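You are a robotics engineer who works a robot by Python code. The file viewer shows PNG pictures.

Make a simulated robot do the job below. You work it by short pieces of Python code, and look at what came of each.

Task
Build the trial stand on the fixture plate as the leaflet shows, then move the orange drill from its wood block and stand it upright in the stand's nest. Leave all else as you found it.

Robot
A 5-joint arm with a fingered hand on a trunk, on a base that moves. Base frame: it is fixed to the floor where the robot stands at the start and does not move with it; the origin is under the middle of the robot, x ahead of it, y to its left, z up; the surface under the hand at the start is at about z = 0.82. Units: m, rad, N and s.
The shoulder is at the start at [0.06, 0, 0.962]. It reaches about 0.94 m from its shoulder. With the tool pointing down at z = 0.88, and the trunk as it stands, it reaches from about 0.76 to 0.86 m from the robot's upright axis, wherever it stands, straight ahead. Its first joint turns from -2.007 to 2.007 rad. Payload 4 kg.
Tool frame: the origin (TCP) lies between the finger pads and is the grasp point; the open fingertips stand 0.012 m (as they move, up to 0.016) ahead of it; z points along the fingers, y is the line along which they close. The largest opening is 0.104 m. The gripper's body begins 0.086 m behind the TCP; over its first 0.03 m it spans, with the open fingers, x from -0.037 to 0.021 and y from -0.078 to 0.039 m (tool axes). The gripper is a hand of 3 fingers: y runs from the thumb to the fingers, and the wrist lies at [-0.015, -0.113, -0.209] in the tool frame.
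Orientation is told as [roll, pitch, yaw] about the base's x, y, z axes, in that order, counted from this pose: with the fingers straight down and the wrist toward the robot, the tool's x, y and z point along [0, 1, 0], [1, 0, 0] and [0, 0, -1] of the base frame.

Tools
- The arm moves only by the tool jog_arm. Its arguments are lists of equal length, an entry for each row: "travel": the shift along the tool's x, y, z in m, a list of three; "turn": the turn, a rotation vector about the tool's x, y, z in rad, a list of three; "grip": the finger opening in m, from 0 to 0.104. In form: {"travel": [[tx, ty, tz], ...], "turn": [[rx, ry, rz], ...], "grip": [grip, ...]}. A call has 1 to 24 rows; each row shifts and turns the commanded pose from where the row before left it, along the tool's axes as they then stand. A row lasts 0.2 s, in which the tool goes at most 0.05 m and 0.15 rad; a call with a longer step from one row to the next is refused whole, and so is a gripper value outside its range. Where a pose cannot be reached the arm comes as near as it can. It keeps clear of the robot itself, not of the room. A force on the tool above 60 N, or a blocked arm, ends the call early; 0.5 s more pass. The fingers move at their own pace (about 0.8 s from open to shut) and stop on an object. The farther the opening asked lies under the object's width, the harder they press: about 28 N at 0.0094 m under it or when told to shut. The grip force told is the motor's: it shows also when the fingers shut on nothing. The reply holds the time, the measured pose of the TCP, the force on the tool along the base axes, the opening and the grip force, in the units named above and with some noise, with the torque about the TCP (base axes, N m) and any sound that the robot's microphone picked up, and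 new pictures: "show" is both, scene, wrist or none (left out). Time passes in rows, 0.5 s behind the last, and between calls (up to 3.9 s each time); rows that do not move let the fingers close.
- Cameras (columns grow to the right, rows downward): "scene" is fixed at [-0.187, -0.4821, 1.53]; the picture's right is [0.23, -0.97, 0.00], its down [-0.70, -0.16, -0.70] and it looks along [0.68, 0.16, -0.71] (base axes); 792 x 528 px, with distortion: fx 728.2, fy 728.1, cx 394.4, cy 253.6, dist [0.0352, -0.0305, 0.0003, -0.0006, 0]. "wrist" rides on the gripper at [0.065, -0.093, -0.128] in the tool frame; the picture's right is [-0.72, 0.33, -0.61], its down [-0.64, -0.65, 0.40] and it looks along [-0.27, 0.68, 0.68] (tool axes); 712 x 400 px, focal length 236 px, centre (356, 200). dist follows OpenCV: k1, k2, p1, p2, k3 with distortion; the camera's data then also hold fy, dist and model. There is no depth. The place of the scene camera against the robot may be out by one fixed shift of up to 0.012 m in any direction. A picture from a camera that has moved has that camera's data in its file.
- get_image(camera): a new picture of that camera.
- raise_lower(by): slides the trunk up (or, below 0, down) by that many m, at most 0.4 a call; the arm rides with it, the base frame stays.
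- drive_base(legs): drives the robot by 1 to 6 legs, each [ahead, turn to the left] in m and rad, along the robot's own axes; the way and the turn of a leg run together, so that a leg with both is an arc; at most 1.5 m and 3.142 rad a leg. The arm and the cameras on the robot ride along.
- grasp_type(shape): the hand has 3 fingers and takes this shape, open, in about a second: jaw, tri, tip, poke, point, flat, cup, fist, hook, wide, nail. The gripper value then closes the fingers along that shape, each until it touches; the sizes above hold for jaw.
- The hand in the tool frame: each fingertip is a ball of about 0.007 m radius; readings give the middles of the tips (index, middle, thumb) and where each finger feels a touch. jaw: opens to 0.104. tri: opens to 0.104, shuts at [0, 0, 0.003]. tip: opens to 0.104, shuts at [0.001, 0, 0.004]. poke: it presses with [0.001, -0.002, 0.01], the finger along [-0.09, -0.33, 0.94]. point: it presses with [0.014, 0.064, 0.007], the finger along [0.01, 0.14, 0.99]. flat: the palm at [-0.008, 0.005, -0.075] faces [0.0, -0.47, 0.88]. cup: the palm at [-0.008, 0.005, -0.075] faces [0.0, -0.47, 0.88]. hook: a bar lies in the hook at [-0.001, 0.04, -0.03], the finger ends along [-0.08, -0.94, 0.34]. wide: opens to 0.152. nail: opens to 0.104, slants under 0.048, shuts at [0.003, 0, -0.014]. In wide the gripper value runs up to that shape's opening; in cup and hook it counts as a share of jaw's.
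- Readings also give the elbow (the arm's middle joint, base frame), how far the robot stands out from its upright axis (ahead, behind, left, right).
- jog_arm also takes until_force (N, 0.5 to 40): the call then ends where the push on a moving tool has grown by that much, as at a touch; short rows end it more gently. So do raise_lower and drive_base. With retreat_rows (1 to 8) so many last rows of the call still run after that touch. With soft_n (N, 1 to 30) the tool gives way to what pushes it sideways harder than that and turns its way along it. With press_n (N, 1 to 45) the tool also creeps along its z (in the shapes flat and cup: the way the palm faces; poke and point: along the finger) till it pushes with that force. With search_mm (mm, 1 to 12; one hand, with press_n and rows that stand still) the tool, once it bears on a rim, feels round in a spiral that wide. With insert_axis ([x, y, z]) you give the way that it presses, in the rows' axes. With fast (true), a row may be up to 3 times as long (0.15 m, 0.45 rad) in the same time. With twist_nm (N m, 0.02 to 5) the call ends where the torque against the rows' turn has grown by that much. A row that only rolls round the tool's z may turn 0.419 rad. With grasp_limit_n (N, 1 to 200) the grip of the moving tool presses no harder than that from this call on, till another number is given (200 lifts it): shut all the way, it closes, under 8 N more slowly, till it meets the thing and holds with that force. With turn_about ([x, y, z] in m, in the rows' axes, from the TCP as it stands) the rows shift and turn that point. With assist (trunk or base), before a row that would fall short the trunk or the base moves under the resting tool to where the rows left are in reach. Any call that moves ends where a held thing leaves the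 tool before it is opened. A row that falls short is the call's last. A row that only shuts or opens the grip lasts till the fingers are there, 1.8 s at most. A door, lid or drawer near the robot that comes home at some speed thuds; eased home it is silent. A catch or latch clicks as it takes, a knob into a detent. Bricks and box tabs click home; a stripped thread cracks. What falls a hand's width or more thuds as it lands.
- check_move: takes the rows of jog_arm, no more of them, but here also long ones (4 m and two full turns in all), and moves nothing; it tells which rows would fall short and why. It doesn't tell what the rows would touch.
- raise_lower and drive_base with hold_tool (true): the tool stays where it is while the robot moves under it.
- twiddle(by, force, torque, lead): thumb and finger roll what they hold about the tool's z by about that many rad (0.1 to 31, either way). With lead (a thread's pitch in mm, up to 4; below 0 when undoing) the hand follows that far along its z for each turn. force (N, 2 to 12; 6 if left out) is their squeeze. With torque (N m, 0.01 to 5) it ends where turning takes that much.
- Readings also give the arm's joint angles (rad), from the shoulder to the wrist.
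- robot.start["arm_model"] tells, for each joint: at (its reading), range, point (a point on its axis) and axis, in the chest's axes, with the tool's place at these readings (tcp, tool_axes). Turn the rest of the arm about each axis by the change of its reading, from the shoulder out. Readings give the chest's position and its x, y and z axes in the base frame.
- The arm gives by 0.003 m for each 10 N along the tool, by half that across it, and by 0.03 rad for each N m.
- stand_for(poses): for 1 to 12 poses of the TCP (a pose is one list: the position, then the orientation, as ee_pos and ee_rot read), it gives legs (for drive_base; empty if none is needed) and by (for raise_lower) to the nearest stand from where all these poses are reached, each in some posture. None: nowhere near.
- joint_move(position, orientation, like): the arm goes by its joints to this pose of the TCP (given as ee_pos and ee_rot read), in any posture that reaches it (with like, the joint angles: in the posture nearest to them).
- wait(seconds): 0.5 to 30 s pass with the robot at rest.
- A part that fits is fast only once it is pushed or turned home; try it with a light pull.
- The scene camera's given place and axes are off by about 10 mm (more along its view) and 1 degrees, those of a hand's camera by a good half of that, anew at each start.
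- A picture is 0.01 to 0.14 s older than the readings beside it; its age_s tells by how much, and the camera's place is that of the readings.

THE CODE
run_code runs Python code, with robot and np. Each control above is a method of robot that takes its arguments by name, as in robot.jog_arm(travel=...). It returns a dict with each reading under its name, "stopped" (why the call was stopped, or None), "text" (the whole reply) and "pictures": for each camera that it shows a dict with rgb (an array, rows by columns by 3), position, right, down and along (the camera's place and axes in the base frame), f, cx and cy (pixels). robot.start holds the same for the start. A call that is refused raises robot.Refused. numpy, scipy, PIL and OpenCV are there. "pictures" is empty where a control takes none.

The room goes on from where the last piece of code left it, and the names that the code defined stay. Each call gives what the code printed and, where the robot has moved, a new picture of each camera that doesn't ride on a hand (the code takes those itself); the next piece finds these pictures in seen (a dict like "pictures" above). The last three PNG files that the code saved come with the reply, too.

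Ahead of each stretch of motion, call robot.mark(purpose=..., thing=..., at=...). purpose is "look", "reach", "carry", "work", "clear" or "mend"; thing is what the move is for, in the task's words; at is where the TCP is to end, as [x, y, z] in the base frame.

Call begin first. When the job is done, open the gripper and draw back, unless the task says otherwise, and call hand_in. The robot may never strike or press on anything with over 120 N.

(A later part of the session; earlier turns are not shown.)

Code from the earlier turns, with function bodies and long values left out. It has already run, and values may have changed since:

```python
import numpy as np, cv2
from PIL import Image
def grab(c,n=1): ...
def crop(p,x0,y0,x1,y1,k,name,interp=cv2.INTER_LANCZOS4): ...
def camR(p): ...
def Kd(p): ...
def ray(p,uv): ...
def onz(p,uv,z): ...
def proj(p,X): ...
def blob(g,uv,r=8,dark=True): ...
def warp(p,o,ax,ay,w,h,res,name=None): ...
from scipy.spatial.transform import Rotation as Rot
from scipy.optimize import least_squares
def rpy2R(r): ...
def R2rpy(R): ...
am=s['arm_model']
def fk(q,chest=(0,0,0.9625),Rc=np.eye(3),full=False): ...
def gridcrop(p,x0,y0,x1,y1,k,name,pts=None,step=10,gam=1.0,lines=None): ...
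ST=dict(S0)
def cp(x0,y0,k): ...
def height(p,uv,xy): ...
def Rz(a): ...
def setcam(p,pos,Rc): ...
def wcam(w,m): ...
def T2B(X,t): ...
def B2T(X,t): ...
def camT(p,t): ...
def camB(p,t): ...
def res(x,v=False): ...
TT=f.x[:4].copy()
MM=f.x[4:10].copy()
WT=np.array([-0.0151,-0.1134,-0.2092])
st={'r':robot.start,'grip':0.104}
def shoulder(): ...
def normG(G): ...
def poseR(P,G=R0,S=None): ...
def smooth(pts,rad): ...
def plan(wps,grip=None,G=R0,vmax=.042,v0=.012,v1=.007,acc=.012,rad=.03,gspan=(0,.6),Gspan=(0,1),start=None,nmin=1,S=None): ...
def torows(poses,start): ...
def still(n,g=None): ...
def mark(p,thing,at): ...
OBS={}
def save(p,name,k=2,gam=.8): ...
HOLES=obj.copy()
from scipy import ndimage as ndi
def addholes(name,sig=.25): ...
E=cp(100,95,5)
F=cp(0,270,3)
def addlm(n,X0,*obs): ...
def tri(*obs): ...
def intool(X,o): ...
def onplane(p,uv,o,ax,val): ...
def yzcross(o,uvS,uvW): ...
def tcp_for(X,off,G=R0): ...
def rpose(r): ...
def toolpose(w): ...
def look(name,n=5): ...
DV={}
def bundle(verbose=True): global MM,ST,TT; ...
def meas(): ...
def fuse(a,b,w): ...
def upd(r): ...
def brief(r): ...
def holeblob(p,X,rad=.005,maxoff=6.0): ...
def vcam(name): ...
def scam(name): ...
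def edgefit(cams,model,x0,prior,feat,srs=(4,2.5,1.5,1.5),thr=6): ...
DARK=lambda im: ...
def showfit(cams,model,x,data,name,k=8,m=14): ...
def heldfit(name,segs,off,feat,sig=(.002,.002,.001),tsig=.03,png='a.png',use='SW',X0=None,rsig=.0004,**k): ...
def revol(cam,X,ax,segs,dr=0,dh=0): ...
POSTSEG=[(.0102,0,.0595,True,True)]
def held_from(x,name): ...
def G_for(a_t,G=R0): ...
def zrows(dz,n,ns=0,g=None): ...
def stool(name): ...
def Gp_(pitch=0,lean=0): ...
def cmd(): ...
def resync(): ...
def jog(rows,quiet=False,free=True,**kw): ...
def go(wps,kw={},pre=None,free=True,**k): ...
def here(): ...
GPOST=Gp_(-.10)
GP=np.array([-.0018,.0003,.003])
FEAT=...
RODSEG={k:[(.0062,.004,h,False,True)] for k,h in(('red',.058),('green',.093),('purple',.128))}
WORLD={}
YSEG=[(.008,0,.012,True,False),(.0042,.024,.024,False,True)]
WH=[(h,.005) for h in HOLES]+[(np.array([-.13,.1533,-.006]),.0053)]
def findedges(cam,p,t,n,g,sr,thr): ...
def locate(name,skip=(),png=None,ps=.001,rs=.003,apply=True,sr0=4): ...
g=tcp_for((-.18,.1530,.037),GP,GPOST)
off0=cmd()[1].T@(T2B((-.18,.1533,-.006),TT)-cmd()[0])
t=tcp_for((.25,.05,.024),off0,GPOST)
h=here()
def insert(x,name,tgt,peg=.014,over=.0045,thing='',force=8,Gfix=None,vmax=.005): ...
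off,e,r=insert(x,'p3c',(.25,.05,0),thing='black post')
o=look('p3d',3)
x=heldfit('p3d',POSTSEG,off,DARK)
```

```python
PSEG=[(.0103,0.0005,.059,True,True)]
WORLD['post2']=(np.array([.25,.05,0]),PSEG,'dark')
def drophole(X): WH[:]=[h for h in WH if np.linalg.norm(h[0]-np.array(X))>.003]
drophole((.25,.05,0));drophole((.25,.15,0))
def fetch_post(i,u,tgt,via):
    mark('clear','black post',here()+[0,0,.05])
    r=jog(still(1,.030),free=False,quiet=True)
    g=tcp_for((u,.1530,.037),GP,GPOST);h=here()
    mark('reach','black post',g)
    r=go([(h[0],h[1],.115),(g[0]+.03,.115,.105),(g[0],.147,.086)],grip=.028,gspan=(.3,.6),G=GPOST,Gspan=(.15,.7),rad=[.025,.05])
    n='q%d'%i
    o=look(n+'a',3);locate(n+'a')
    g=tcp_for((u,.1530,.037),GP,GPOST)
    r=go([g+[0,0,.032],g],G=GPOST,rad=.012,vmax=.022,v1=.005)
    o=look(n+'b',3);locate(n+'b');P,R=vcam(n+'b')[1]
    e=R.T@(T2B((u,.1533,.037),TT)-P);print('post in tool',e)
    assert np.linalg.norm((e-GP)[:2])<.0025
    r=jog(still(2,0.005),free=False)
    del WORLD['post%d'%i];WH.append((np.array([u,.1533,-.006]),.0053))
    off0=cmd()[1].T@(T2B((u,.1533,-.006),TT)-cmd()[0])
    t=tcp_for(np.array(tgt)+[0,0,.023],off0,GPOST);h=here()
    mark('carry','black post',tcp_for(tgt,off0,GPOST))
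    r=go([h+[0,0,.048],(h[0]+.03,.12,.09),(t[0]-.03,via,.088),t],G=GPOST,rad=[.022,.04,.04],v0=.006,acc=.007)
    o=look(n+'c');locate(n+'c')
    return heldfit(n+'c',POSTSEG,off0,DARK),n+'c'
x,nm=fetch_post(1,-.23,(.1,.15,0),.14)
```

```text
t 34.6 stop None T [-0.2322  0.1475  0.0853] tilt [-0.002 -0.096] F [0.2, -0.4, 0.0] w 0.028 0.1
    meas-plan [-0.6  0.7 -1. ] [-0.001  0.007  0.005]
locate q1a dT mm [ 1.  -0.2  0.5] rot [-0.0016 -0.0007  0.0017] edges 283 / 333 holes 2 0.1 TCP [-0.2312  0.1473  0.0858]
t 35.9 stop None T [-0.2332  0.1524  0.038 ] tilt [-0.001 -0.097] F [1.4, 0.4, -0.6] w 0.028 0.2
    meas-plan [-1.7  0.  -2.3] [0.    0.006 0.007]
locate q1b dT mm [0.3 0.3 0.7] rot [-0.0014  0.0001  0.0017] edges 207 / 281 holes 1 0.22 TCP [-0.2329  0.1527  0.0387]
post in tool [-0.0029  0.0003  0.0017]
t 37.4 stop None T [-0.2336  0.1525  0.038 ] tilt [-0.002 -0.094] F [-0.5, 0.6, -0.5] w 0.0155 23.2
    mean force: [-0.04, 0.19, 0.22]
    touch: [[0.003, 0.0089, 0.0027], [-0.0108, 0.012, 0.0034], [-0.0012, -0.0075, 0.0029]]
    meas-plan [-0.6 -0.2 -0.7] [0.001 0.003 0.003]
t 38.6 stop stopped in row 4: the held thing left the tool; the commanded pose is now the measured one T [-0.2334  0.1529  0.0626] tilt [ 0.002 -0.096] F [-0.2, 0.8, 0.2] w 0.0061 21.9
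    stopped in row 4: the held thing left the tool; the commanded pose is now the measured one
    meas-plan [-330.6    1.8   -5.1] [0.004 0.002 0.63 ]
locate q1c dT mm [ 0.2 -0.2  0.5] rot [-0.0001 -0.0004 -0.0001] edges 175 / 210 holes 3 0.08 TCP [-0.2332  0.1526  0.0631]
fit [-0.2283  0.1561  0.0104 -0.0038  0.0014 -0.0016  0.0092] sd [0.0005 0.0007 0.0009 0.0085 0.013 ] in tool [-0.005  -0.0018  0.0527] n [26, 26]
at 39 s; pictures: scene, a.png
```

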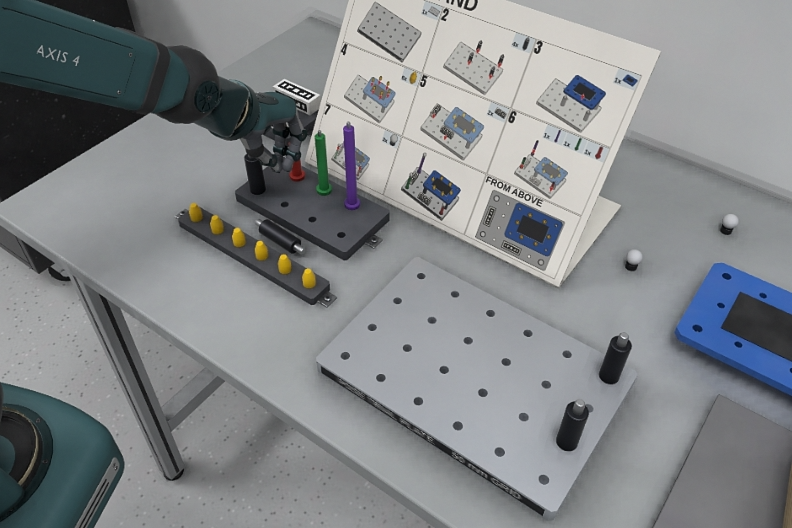

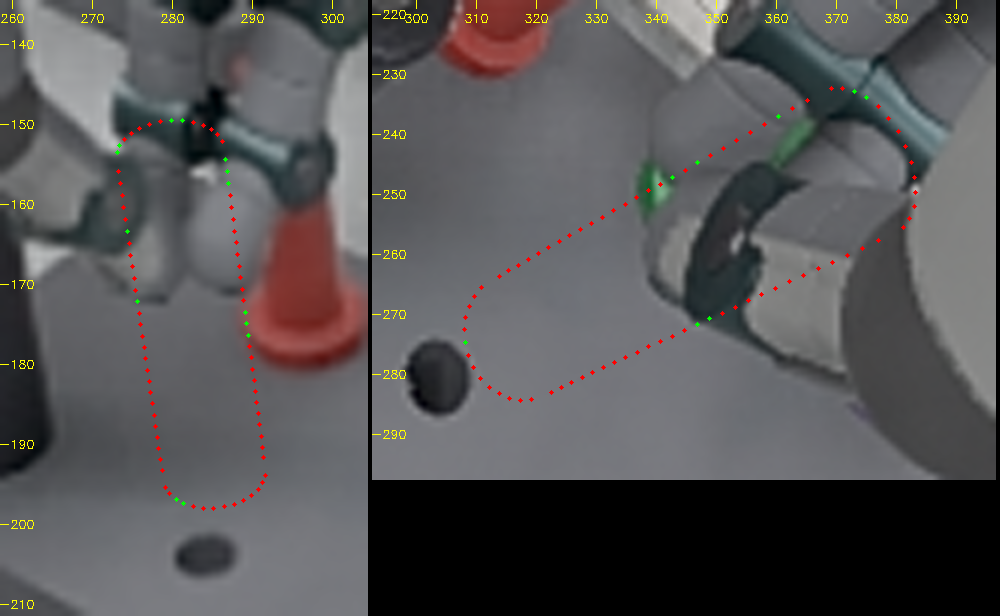

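```python
o=OBS['q1c'];w=vcam('q1c')[0]
print(o['r']['text'])
gridcrop(o['S'],230,195,335,275,12,'a.png',gam=.6);save(w,'b.png');
gridcrop(OBS['q1b']['W'],270,170,430,330,6,'c.png',gam=.7);
```

```text
time_s: 38.6
ee_pos: [0.5091, -0.1505, 0.9066]
ee_rot: [0.001, -0.096, -0.356]
wrist_force: [-0.2, 0.8, 0.2]
ft_torque: [0.01, -0.02, 0.03]
gripper_width: 0.0061
grip_force: 21.9
shape: jaw
fingertips: [[0.0061, 0.006, 0.0023], [-0.0109, 0.0054, 0.003], [0.0006, -0.0006, -0.0002]]
joint angles: [0.354, 0.016, 0.0, 2.246, 0.0, 0.138, 0.003]
elbow: [0.1014, -0.0143, 1.3016]
joints allow a turn about the tool's z of: [0.0, 0.0]
trunk travel left (down, up): [-0.475, 0.515]
robot x, y, heading: [0.0044, 0.0032, -0.005]
stands out: [0.55, 0.286, 0.326, 0.326]
chest position: [-0.0001, 0.0016, 0.9618]
chest axes: [[1.0, 0.0, 0.0006], [0.0, 1.0, -0.0003], [-0.0006, 0.0003, 1.0]]
stopped in row 4: the held thing left the tool; the commanded pose is now the measured one
at 39 s; pictures: a.png, b.png, c.png
```

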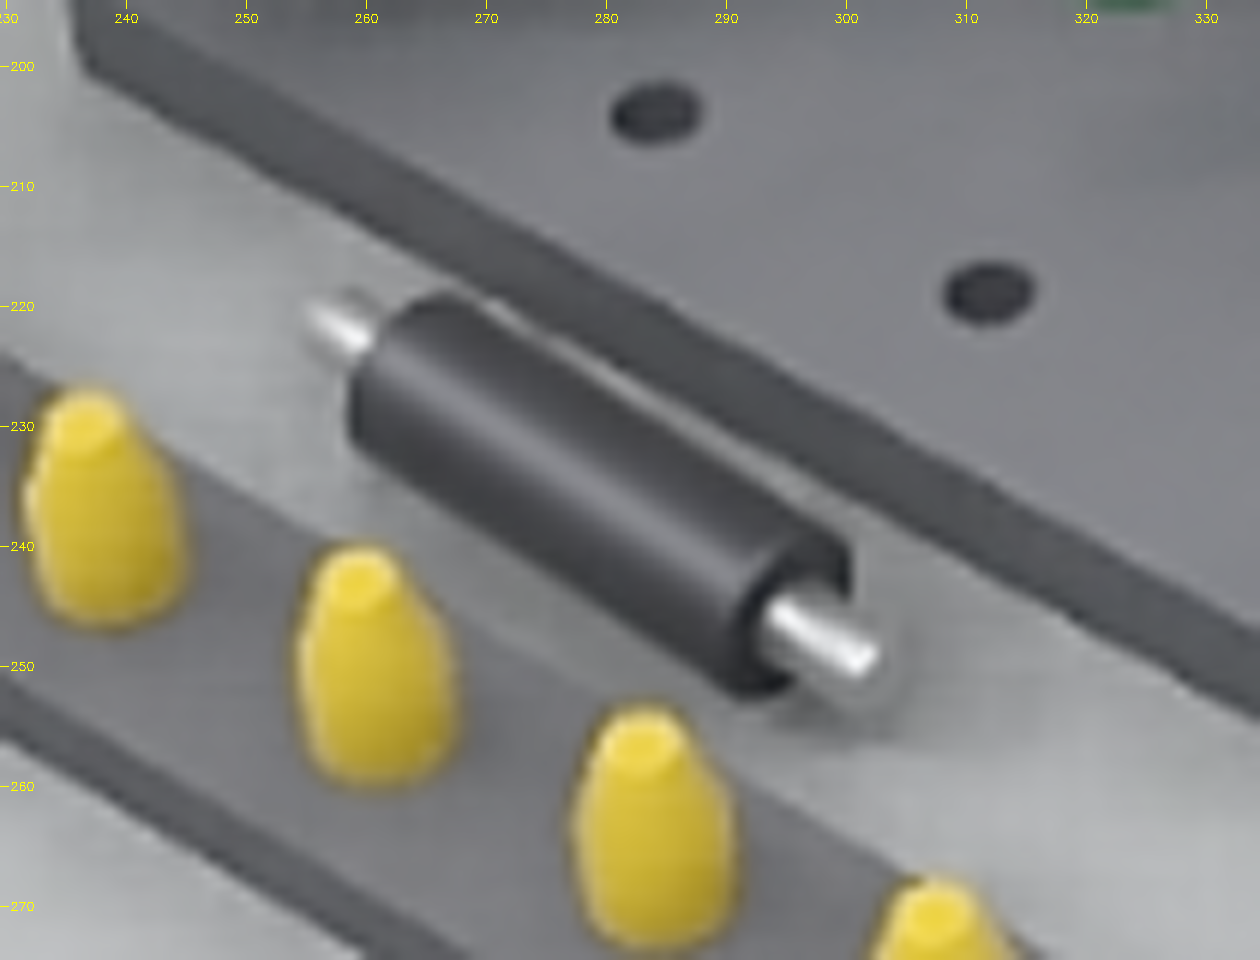

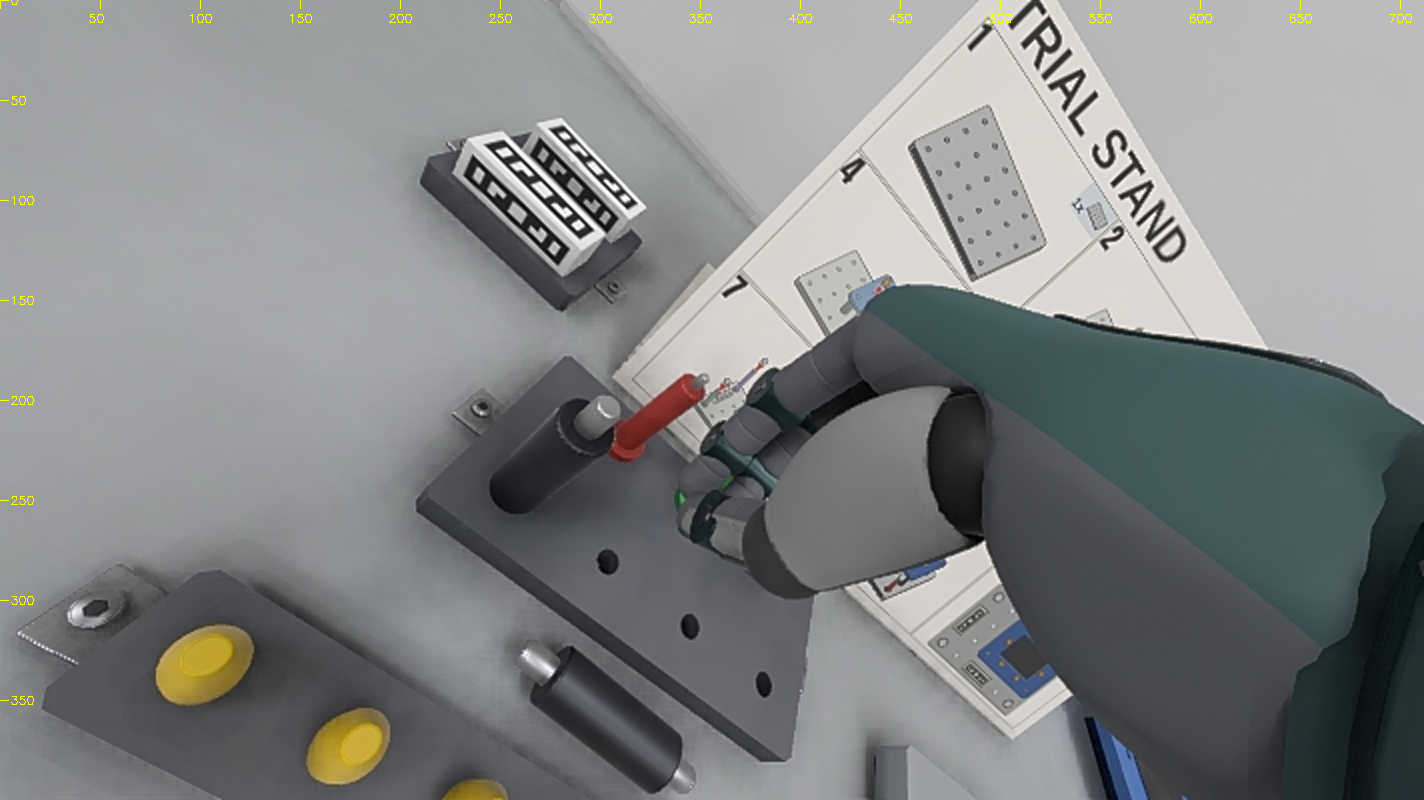

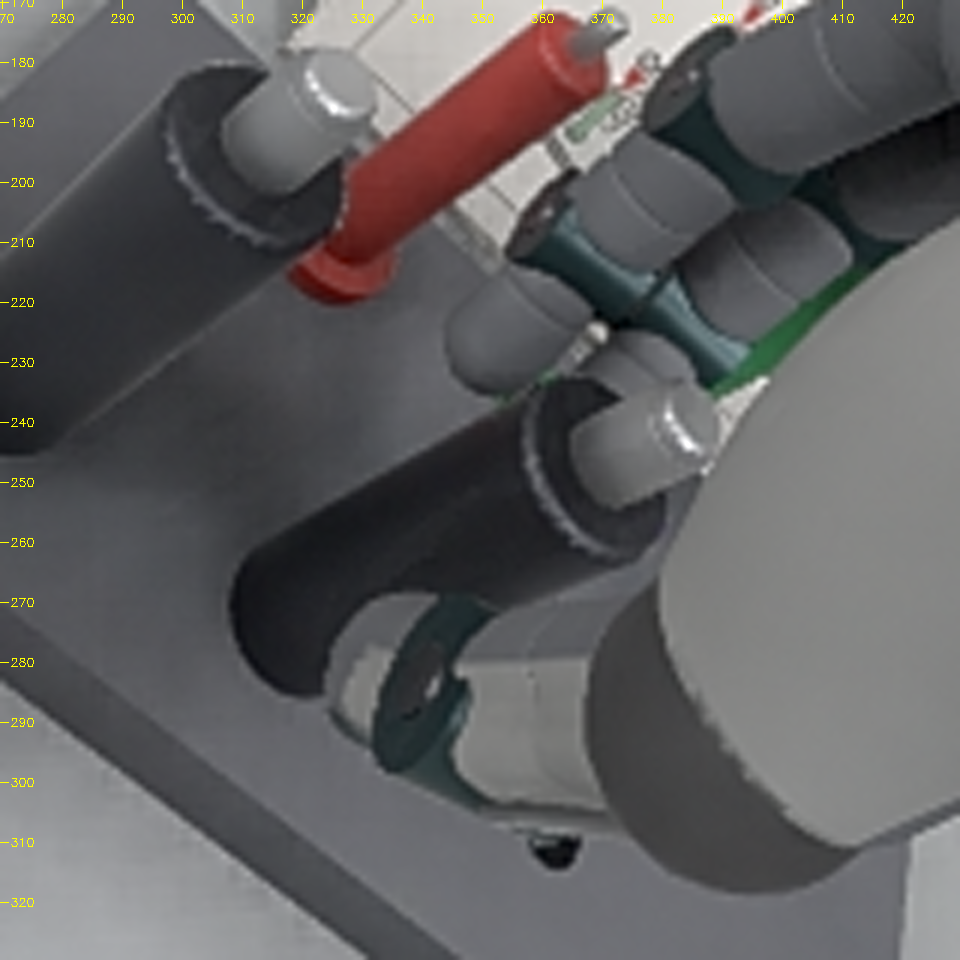

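```python
o=look('l0',8);locate('l0',apply=False)
w=vcam('l0')[0];sc=scam('l0')
gridcrop(w,245,310,365,400,11,'b.png',gam=.7);
c3=cp(230,195,12)
a=onz(ST,c3(785,620),-.01);b=onz(ST,c3(410,365),-.01);print(a,b)
def lymodel(c,x): return revol(c,x[:3],[np.cos(x[3]),np.sin(x[3]),0],[(.0103,-.0295,.0295,True,True)],x[4],0)
def lyfit(name,x0,png='a.png'):
    cams=[scam(name),vcam(name)[0]]
    def model(c,x):
        ax=np.array([np.cos(x[3]),np.sin(x[3]),0]);sg=1 if (c['position']-x[:3])@ax>0 else -1
        return revol(c,x[:3],ax*sg,[(.0103,-.0295,.0295,True,True)],x[4],0)
    x,data,sd=edgefit(cams,model,x0,lambda x:np.r_[(x[:3]-x0[:3])/.003,x[4]/.0004],DARK);showfit(cams,model,x,data,png);print(x,sd);return x
xl=lyfit('l0',np.r_[(a+b)/2,np.arctan2(*(a-b)[1::-1]),0])
_=warp(w,(-.27,.145,-.01),(1,0,0),(0,-1,0),.14,.09,.0001,'c.png')
# rack edges
W2=cp(0,0,2)
print('post rack front top',onz(w,W2(420,497),-.006),onz(w,W2(780,748),-.006),'foot',onz(w,W2(418,512),-.02),onz(w,W2(765,762),-.02))
print('yellow rack back top',onz(w,W2(225,572),-.011),onz(w,W2(570,795),-.011))
```

```text
locate l0 dT mm [ 0.  -0.   0.1] rot [ 0.     -0.0005 -0.0001] edges 167 / 210 holes 3 0.07 TCP [-0.2332  0.1526  0.0631]
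[-0.1663  0.1028 -0.01  ] [-0.2265  0.1079 -0.01  ]
[-0.1969  0.1067 -0.0121 -0.0599  0.0005] [0.0001 0.0001 0.0002 0.0019 0.    ]
post rack front top [-0.3038  0.1285 -0.006 ] [-0.1126  0.1335 -0.006 ] foot [-0.3011  0.1297 -0.02  ] [-0.107   0.1304 -0.02  ]
yellow rack back top [-0.3257  0.0835 -0.011 ] [-0.1997  0.0814 -0.011 ]
at 39 s; pictures: b.png, a.png, c.png
```

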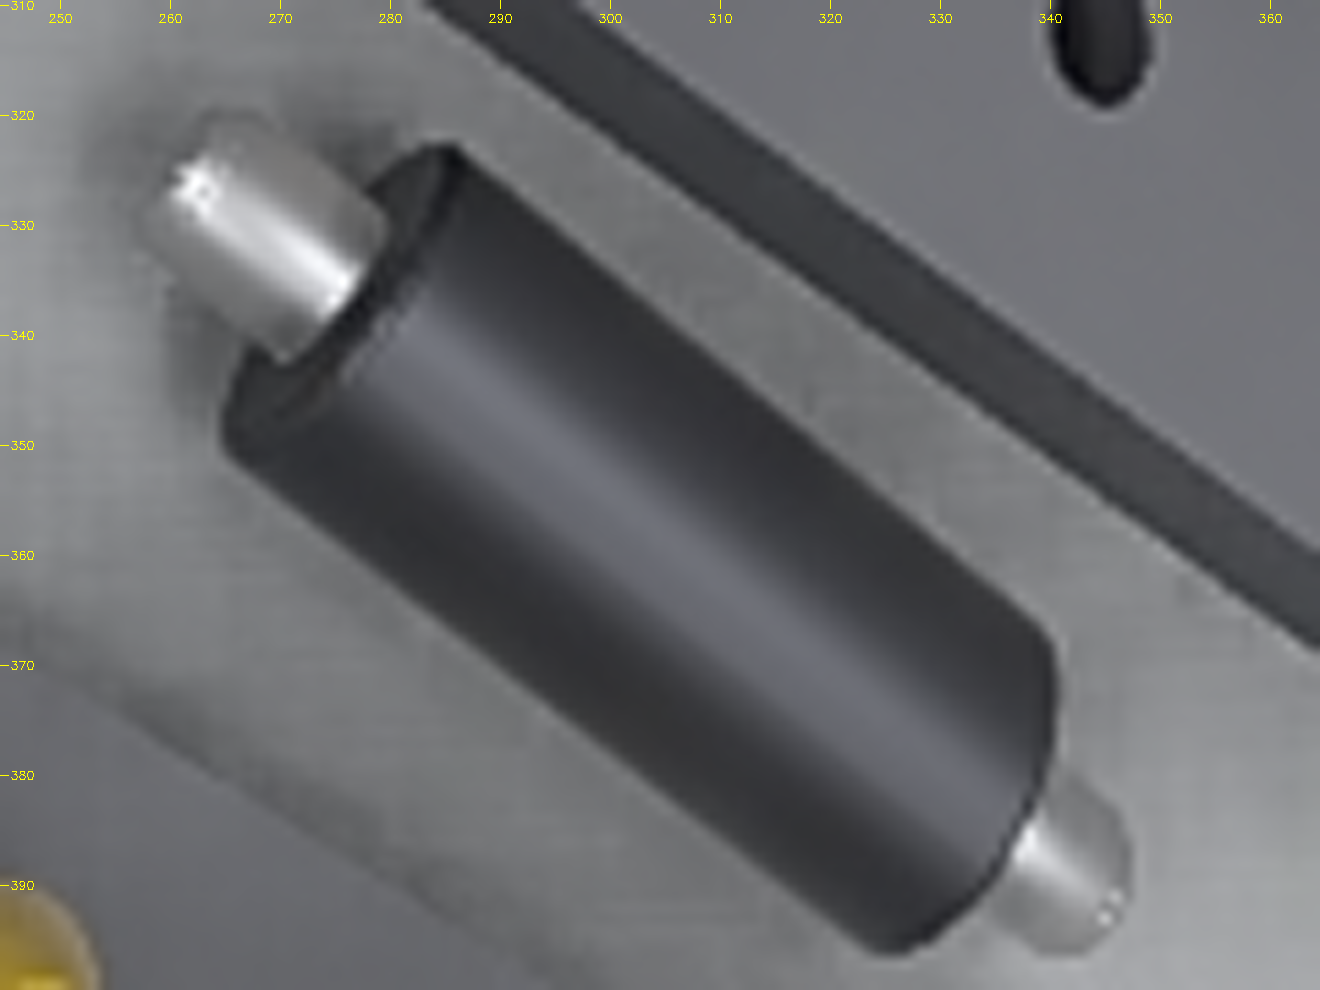

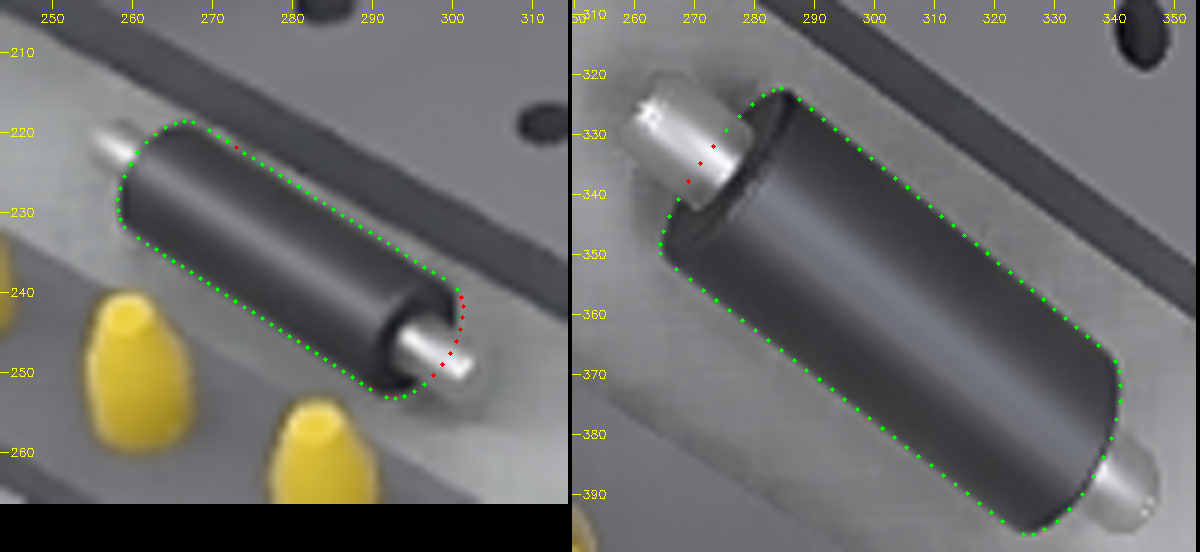

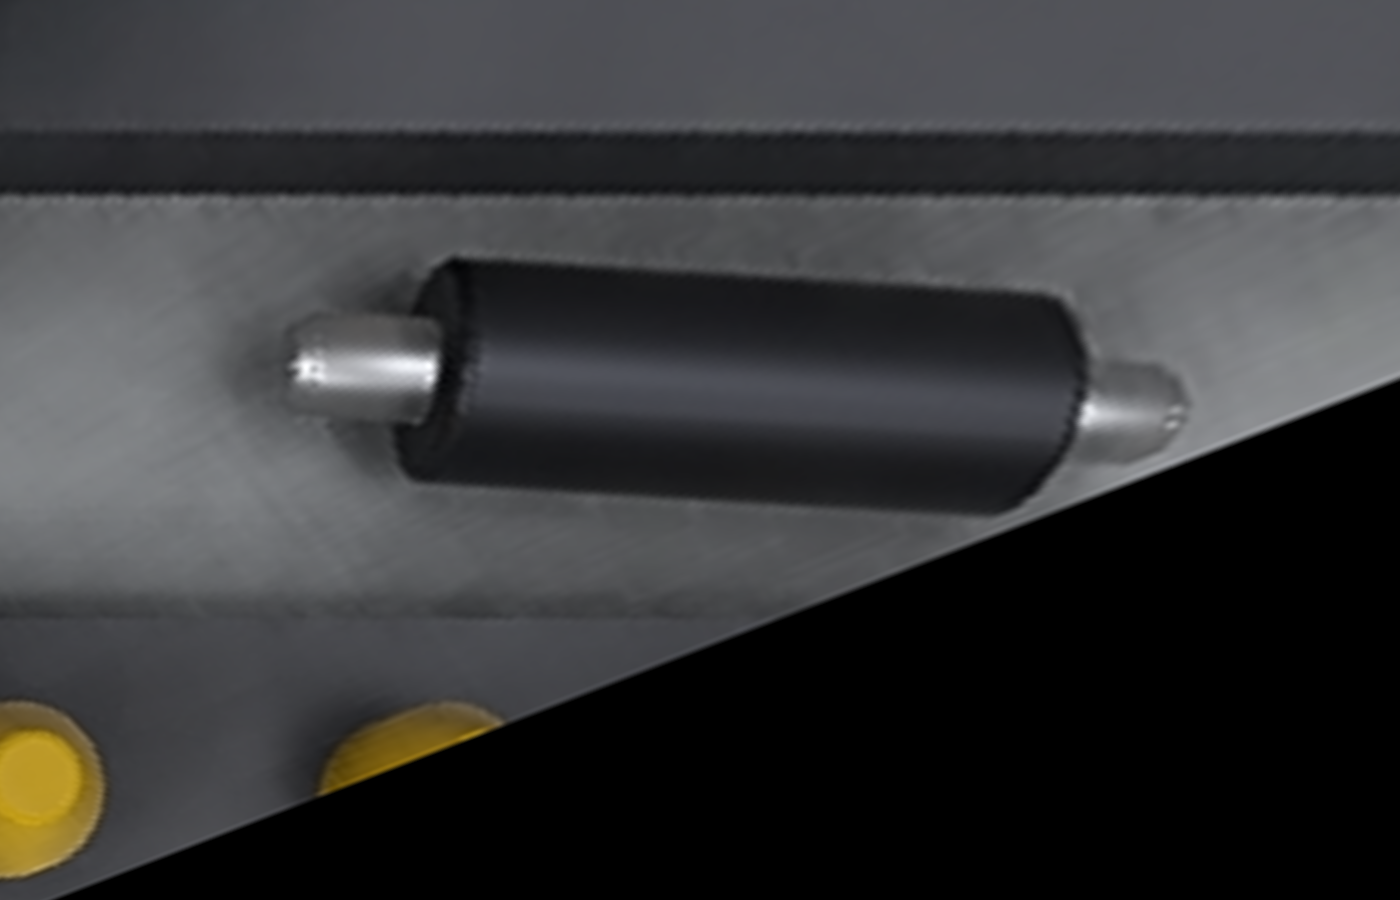

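```python
def rpose(r):
    ch=st.get('chest')
    Pf,Rf=fk(r['joint angles'],r['chest position'],np.array(r['chest axes']).T)
    Pe=np.array(r['ee_pos']);Re=rpy2R(r['ee_rot'])
    return (Pf+Pe)/2,Rot.from_matrix([Rf,Re]).mean().as_matrix(),Pe-Pf,Rot.from_matrix(Re@Rf.T).as_rotvec()
print([OBS[k]['r']['chest position'] for k in OBS])
st['cmd']=vcam('l0')[1]
GPOST=Gp_(-.05);GP=np.array([-.0005,.0005,.003])
g=tcp_for((-.28,.153,.037),GP,GPOST)
mark('reach','black post',g)
r=go([(-.24,.135,.10),(g[0],.135,.098)],G=GPOST,grip=.05,rad=.03,gspan=(.2,1))
r=upd(robot.grasp_type(shape='tri'));st['grip']=.104;brief(r);print(r['fingertips'])
```

```text
[[0.0001, 0.0001, 0.9625], [0.0002, -0.0001, 0.9625], [0.0, 0.0001, 0.9625], [0.0002, -0.0001, 0.9625], [0.0001, -0.0001, 0.9625], [0.0, 0.0002, 0.9626], [0.0001, -0.0002, 0.9619], [0.0003, 0.0016, 0.9618], [0.0004, 0.0013, 0.9618], [0.0005, 0.0013, 0.9618], [0.0005, 0.0014, 0.9618], [0.0004, 0.0013, 0.9618], [0.0004, 0.0014, 0.9618], [0.0005, 0.0014, 0.9618], [0.0004, 0.0014, 0.9618], [-0.0001, 0.0016, 0.9618], [-0.0001, 0.0016, 0.9618]]
t 40.4 stop None T [-0.2805  0.1359  0.0969] tilt [ 0.   -0.05] F [0.1, -1.1, 0.0] w 0.0482 0.0
    meas-plan [-0.1  1.1 -1.3] [0.    0.001 0.001]
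t 41.3 stop None T [-0.2807  0.1356  0.0964] tilt [ 0.001 -0.048] F [1.3, 0.1, 0.5] w 0.1019 0.0
[[0.0089, 0.0583, 0.0037], [-0.0092, 0.0578, 0.0033], [-0.001, -0.059, 0.0026]]
at 41 s; pictures: scene
```

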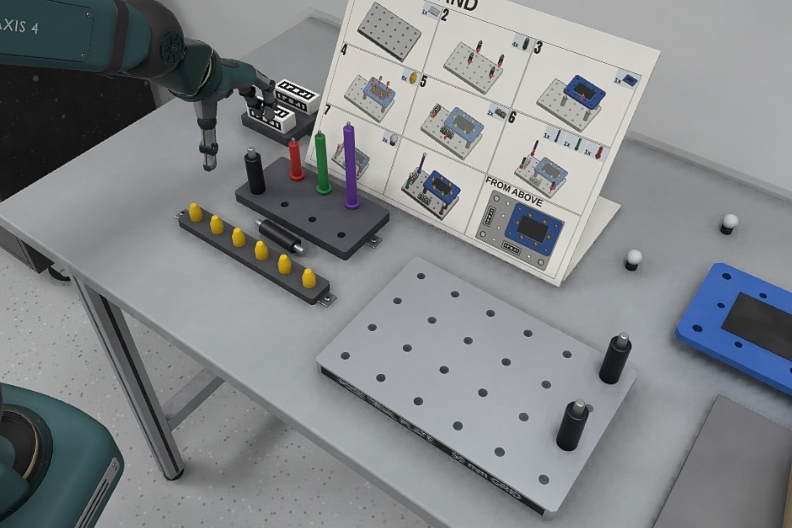

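```python
GP=np.array([0,.0005,.003])
g=tcp_for((-.28,.1533,.037),GP,GPOST)
r=go([g+[0,-.002,.044]],G=GPOST,grip=.030,gspan=(0,.5),nmin=3);print(r['fingertips'])
o=look('q0a',3);locate('q0a')
r=go([g+[0,0,.03],g],G=GPOST,rad=.012,vmax=.022,v1=.005);print(r['fingertips'])
o=look('q0b',3);locate('q0b');P,R=vcam('q0b')[1]
print('post in tool',R.T@(T2B((-.28,.1533,.037),TT)-P))
gridcrop(o['W'],270,170,430,330,6,'a.png',gam=.7);gridcrop(o['S'],210,110,320,220,8,'b.png',gam=.7);
```

```text
t 42.3 stop None T [-0.2802  0.15    0.0841] tilt [-0.001 -0.05 ] F [0.8, 0.3, 0.7] w 0.0466 0.1
    meas-plan [-0.4 -1.   0.2] [-0.002  0.001  0.005]
[[0.0091, 0.0272, 0.0043], [-0.0087, 0.0288, 0.0042], [0.0001, -0.0319, 0.0026]]
locate q0a dT mm [-0.1 -0.2  0.7] rot [-0.0011  0.001   0.0025] edges 184 / 248 holes 2 0.08 TCP [-0.2803  0.1498  0.0848]
t 43.6 stop None T [-0.2793  0.1533  0.0387] tilt [ 0.001 -0.048] F [0.3, -0.2, -1.0] w 0.0293 0.0
    meas-plan [ 0.8  0.7 -1.5] [ 0.002  0.003 -0.001]
[[0.0091, 0.0223, 0.0041], [-0.0089, 0.0215, 0.0034], [0.0009, -0.0229, 0.0028]]
locate q0b dT mm [0.1 0.2 0.9] rot [-0.0012  0.0003 -0.0003] edges 132 / 192 holes 2 0.07 TCP [-0.2792  0.1535  0.0395]
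post in tool [ 0.0008 -0.0002  0.0025]
at 44 s; pictures: scene, a.png, b.png
```

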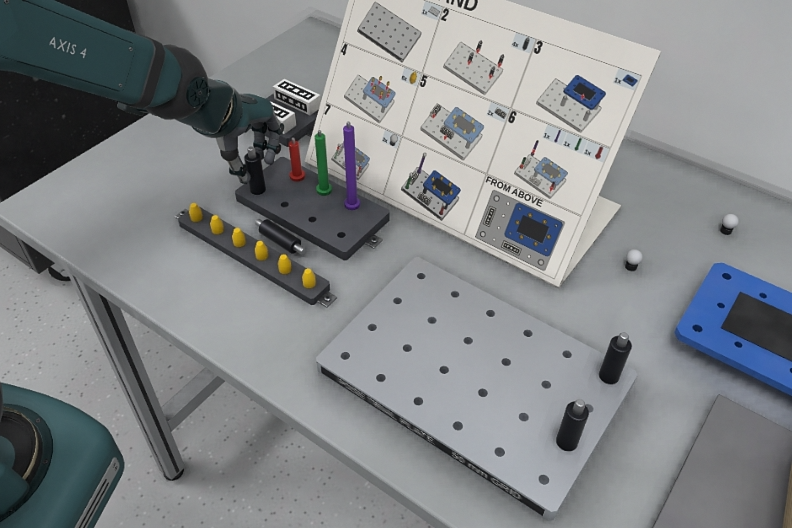

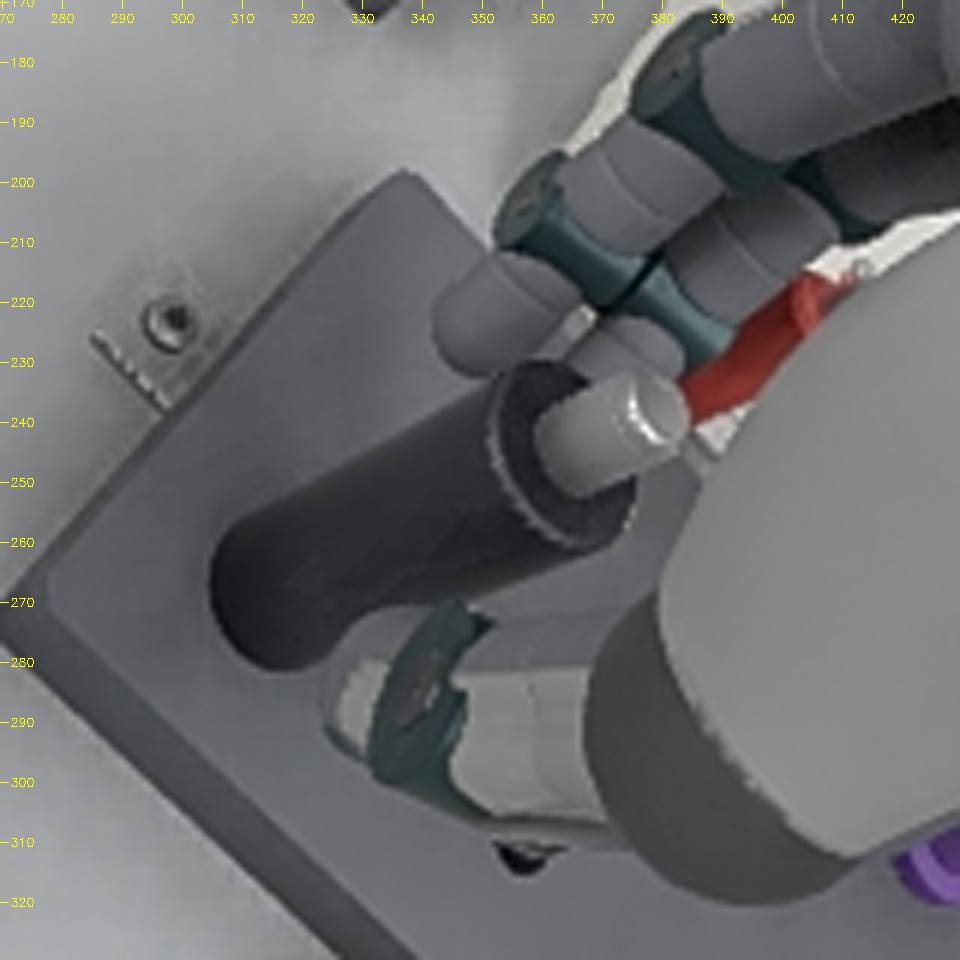

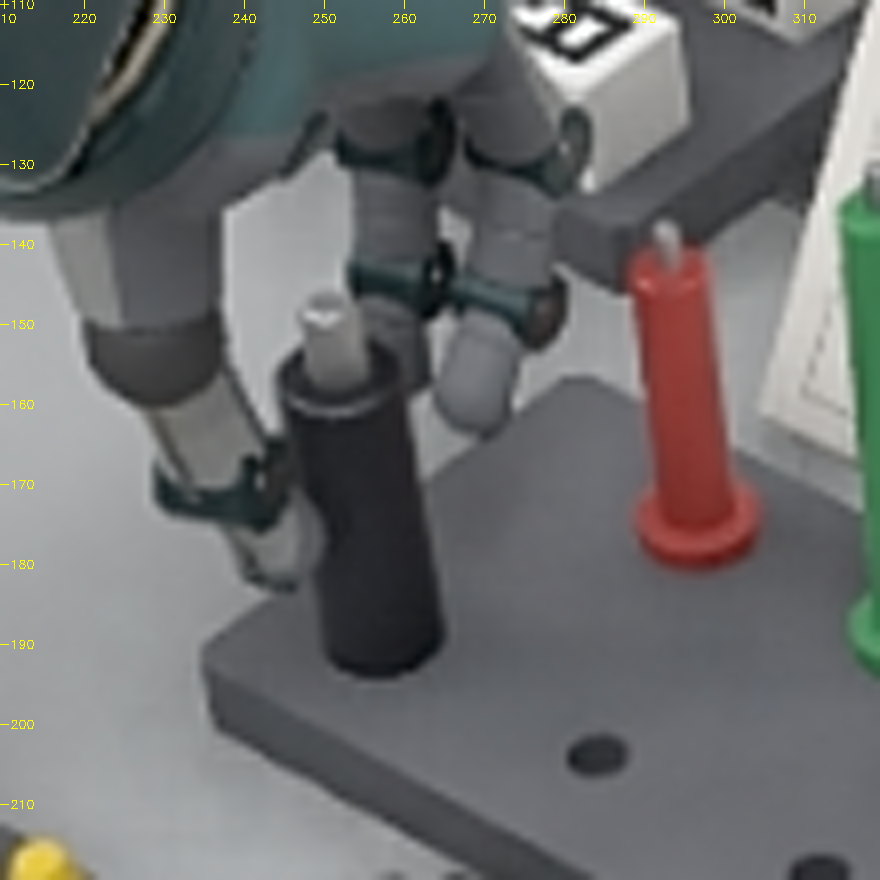

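```python
r=jog(still(2,0.006),free=False,grasp_limit_n=11);print(r['fingertips'])
```

```text
t 44.8 stop None T [-0.2792  0.1537  0.0387] tilt [ 0.002 -0.048] F [-0.1, 0.1, 0.5] w 0.0189 11.1
    mean force: [-0.11, -0.05, 0.01]
    touch: [[0.0059, 0.0127, 0.0034], [-0.0059, 0.0114, 0.0028], [0.001, -0.008, 0.0027]]
    meas-plan [-0.   0.3 -0.8] [ 0.002  0.    -0.   ]
[[0.0093, 0.0162, 0.0041], [-0.0093, 0.015, 0.0028], [0.0005, -0.014, 0.0022]]
at 45 s; pictures: scene
```

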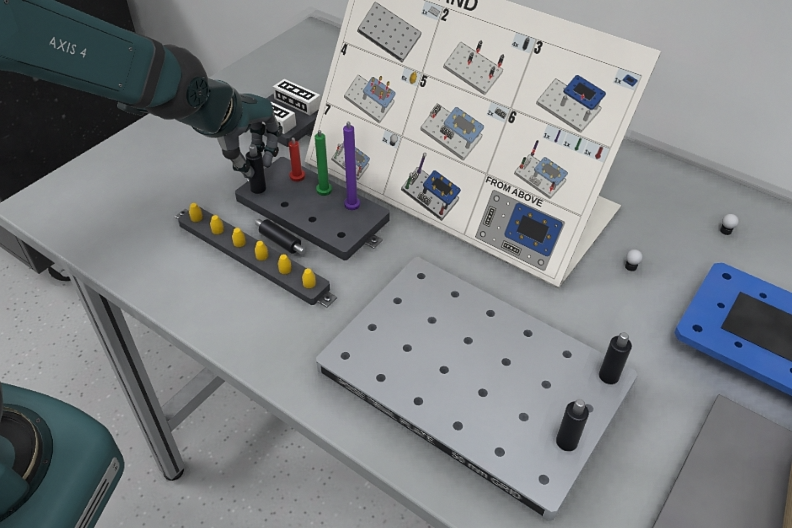

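```python
del WORLD['post0'];WH.append((np.array([-.28,.1533,-.006]),.0053))
off0=cmd()[1].T@(T2B((-.28,.1533,-.006),TT)-cmd()[0])
t=tcp_for((.1,.15,.023),off0,GPOST);h=here()
mark('carry','black post',tcp_for((.1,.15,0),off0,GPOST))
r=go([h+[0,0,.048],(h[0]+.03,.125,.09),(-.1,.125,.09),(t[0]-.03,.145,.088),t],G=GPOST,rad=[.022,.04,.05,.04],v0=.006,acc=.007)
o=look('q0c');locate('q0c')
x=heldfit('q0c',POSTSEG,off0,DARK)
```

```text
t 48.5 stop None T [0.0991 0.1474 0.0681] tilt [ 0.002 -0.051] F [-0.2, 0.0, 0.0] w 0.0189 10.7
    touch: [[0.005, 0.0105, 0.003], [-0.007, 0.011, 0.0026], [-0.0001, -0.0087, 0.0021]]
    meas-plan [-1.8 -2.5 -0.6] [-0.001 -0.003 -0.001]
locate q0c dT mm [ 0.5 -0.2 -0.2] rot [-0.0003 -0.0001 -0.0007] edges 55 / 78 holes 9 0.05 TCP [0.0996 0.1472 0.0678]
fit [ 0.1002  0.148   0.0241  0.0115  0.0251  0.0005 -0.0013] sd [0.0001 0.0001 0.0002 0.0032 0.0028] in tool [-0.0001 -0.0014  0.0437] n [76, 73]
at 49 s; pictures: scene, a.png
```

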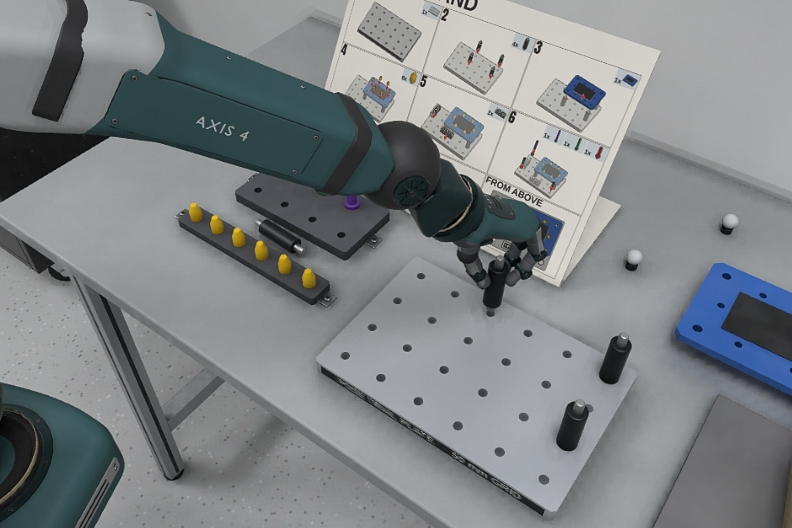

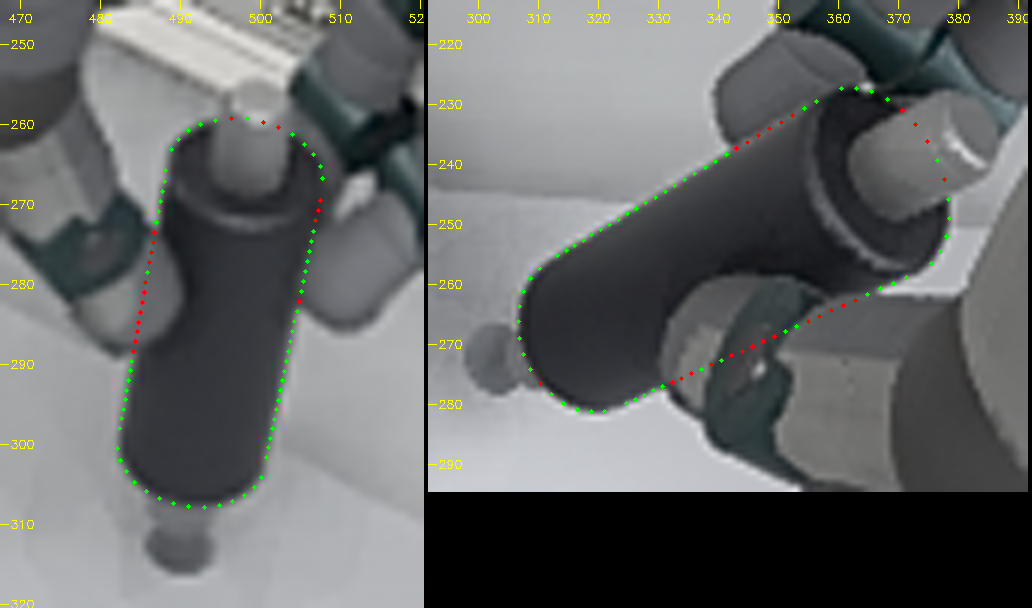

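```python
o=look('q0d');locate('q0d')
x=heldfit('q0d',POSTSEG,off0,DARK)
off,e,r=insert(x,'q0d',(.1,.15,0),thing='black post')
o=look('q0e',3);locate('q0e',apply=False);x=heldfit('q0e',POSTSEG,off,DARK)
```

```text
locate q0d dT mm [ 0. -0. -0.] rot [-0.0001 -0.0001 -0.    ] edges 57 / 78 holes 9 0.05 TCP [0.0996 0.1472 0.0678]
fit [ 0.1002  0.1479  0.0241  0.0116  0.0255  0.0005 -0.0013] sd [0.0001 0.0001 0.0002 0.0031 0.0027] in tool [-0.0001 -0.0014  0.0437] n [76, 73]
t 50.0 stop None T [0.099  0.1489 0.0429] tilt [ 0.006 -0.083] F [0.4, 1.5, 6.4] w 0.0189 10.5
    touch: [[0.0049, 0.011, 0.0026], [-0.0071, 0.0107, 0.0026], [-0.0012, -0.0092, 0.0021]]
    meas-plan [0.  0.7 3.7] [-0.003 -0.001  0.002]
bottom-target mm [ 0.1  0.8 -0.8]
locate q0e dT mm [ 0.2 -0.1  0.8] rot [0.     0.0003 0.0007] edges 48 / 78 holes 9 0.05 TCP [0.0991 0.1488 0.0437]
fit [ 0.1002  0.1503  0.0008  0.     -0.0035  0.0005 -0.0014] sd [0.0001 0.0001 0.0002 0.0032 0.0028] in tool [-0.0003 -0.0017  0.0429] n [76, 68]
at 50 s; pictures: scene, a.png
```

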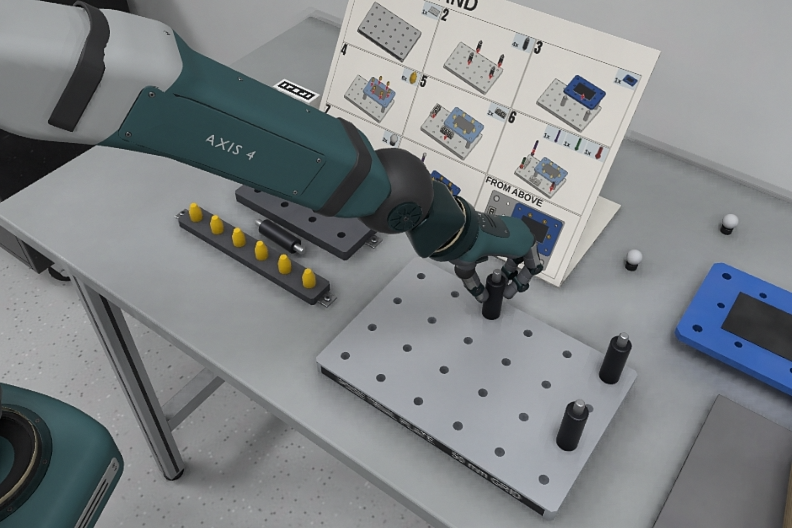

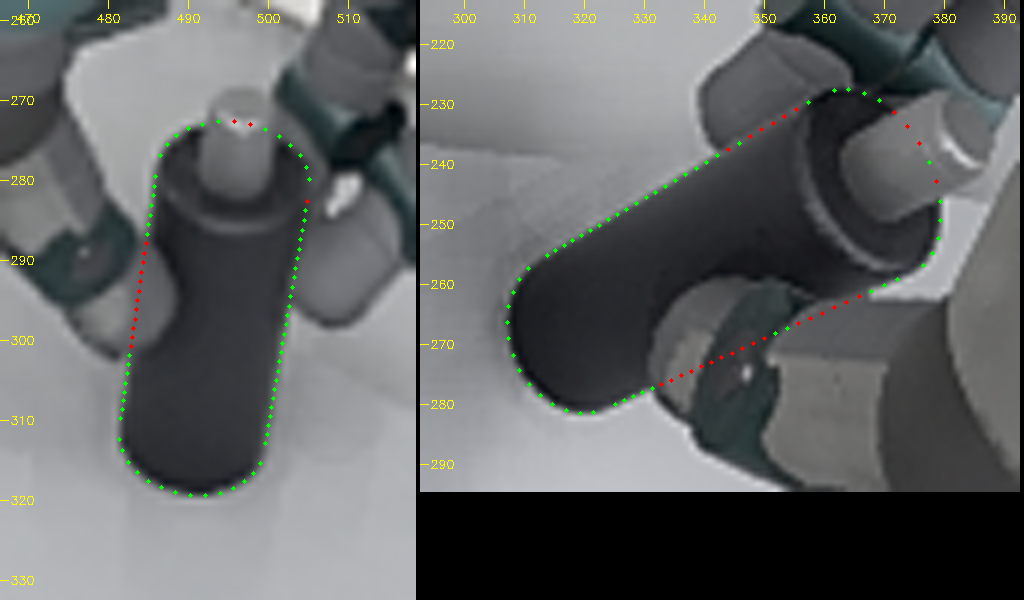

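```python
WORLD['post1']=(np.array([.1,.15,0]),PSEG,'dark');drophole((.1,.15,0))
lo=np.array([r_[0] for r_ in am['range']]);hi=np.array([r_[1] for r_ in am['range']]);JI=[0,1,3,5,6]
def chestpose():
    r=st['r'];return np.array(r['chest position']),np.array(r['chest axes']).T
def ik(P,R,q0=None,ch=None):
    c,Rc=chestpose() if ch is None else ch
    q0=np.array(st['r']['joint angles'] if q0 is None else q0,float)
    def full(x): q=np.zeros(7);q[JI]=x;return q
    def res(x):
        p,r=fk(full(x),c,Rc);return np.r_[p-P,.2*Rot.from_matrix(r@R.T).as_rotvec()]
    f=least_squares(res,np.clip(q0[JI],lo[JI]+1e-3,hi[JI]-1e-3),bounds=(lo[JI],hi[JI]));return full(f.x),np.linalg.norm(f.fun)
def psi(R): y=R[:,1]@Rz(TT[3]);return np.degrees(np.arctan2(-y[0],y[1]))
for ph in (-9,-11,-13):
    G=Gp_(-.04,np.radians(ph));P=T2B((-.075,.113,-.009),TT);R=poseR(P,G);print(ph,'psi',psi(R),ik(P,R))
for dz in (0,.05,.1,.15):
  for z in (.03,.1):
    G=Gp_(0,np.radians(79));P=T2B((.1,.05,z),TT);R=poseR(P,G);c,Rc=chestpose();ch=(c+[0,0,dz],Rc)
    q,e=ik(P,R,[1.1,0,0,2.4,0,-.8,1.5],ch);print(dz,z,'psi',psi(R).round(1),q,round(e,4),'wrist',B2T(P+R@WT,TT),'elbow',B2T(fk(q,*ch,True)[2][3],TT))
w=vcam('p4a')[0]
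print('yellow rack corner',onz(w,F(905,255),-.012),onz(w,F(880,385),-.012),'screw',onz(w,F(905,328),-.018))
print('post rack corner',onz(w,E(1050,988),-.006),onz(w,E(1015,998),-.006),onz(w,E(1168,615),-.006))
```

```text
-9 psi -5.717425859536981 (array([ 0.6901,  0.122 ,  0.    ,  2.3521,  0.    , -0.033 , -0.2447]), np.float64(9.938734439564632e-06))
-11 psi -3.0873393315948188 (array([ 0.6856,  0.1208,  0.    ,  2.3567,  0.    , -0.0439, -0.2973]), np.float64(1.0517394287991662e-05))
-13 psi -0.5204689602804767 (array([ 0.6813,  0.1192,  0.    ,  2.3628,  0.    , -0.0573, -0.3489]), np.float64(1.1040339631402194e-05))
0 0.03 psi -96.0 [ 1.1521  0.5126  0.      2.5656  0.     -1.3766  1.4575] 0.0204 wrist [-0.0345 -0.1453  0.0551] elbow [-0.0634 -0.1749  0.3958]
0 0.1 psi -96.0 [ 1.1513  0.1736  0.      2.5656  0.     -0.9828  1.449 ] 0.0283 wrist [-0.0345 -0.1453  0.1251] elbow [-0.1345 -0.2502  0.4461]
0.05 0.03 psi -96.0 [ 1.1544  0.6796  0.      2.5656  0.     -1.5273  1.4551] 0.0034 wrist [-0.0345 -0.1453  0.0551] elbow [-0.0332 -0.1438  0.4089]
0.05 0.1 psi -96.0 [ 1.1514  0.426   0.      2.5656  0.     -1.2819  1.4562] 0.025 wrist [-0.0345 -0.1453  0.1251] elbow [-0.0804 -0.1928  0.462 ]
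0.1 0.03 psi -96.0 [ 1.1548  0.8684  0.      2.4993  0.     -1.6434  1.4541] 0.0 wrist [-0.0345 -0.1453  0.0551] elbow [-0.005  -0.1142  0.4092]
0.1 0.1 psi -96.0 [ 1.1534  0.6199  0.      2.5656  0.     -1.4791  1.4569] 0.011 wrist [-0.0345 -0.1453  0.1251] elbow [-0.0436 -0.1543  0.4729]
0.15 0.03 psi -96.0 [ 1.1548  1.0523  0.      2.401   0.     -1.729   1.4541] 0.0 wrist [-0.0345 -0.1453  0.0551] elbow [ 0.0157 -0.0923  0.4042]
0.15 0.1 psi -96.0 [ 1.1548  0.7901  0.      2.5331  0.     -1.5988  1.4541] 0.0 wrist [-0.0345 -0.1453  0.1251] elbow [-0.0159 -0.1257  0.4807]
yellow rack corner [-0.0919  0.0817 -0.012 ] [-0.088   0.0516 -0.012 ] screw [-0.0819  0.0651 -0.018 ]
post rack corner [-0.1059  0.1324 -0.006 ] [-0.1124  0.128  -0.006 ] [-0.1062  0.2264 -0.006 ]
at 50 s; pictures: none, as the robot has not moved
```

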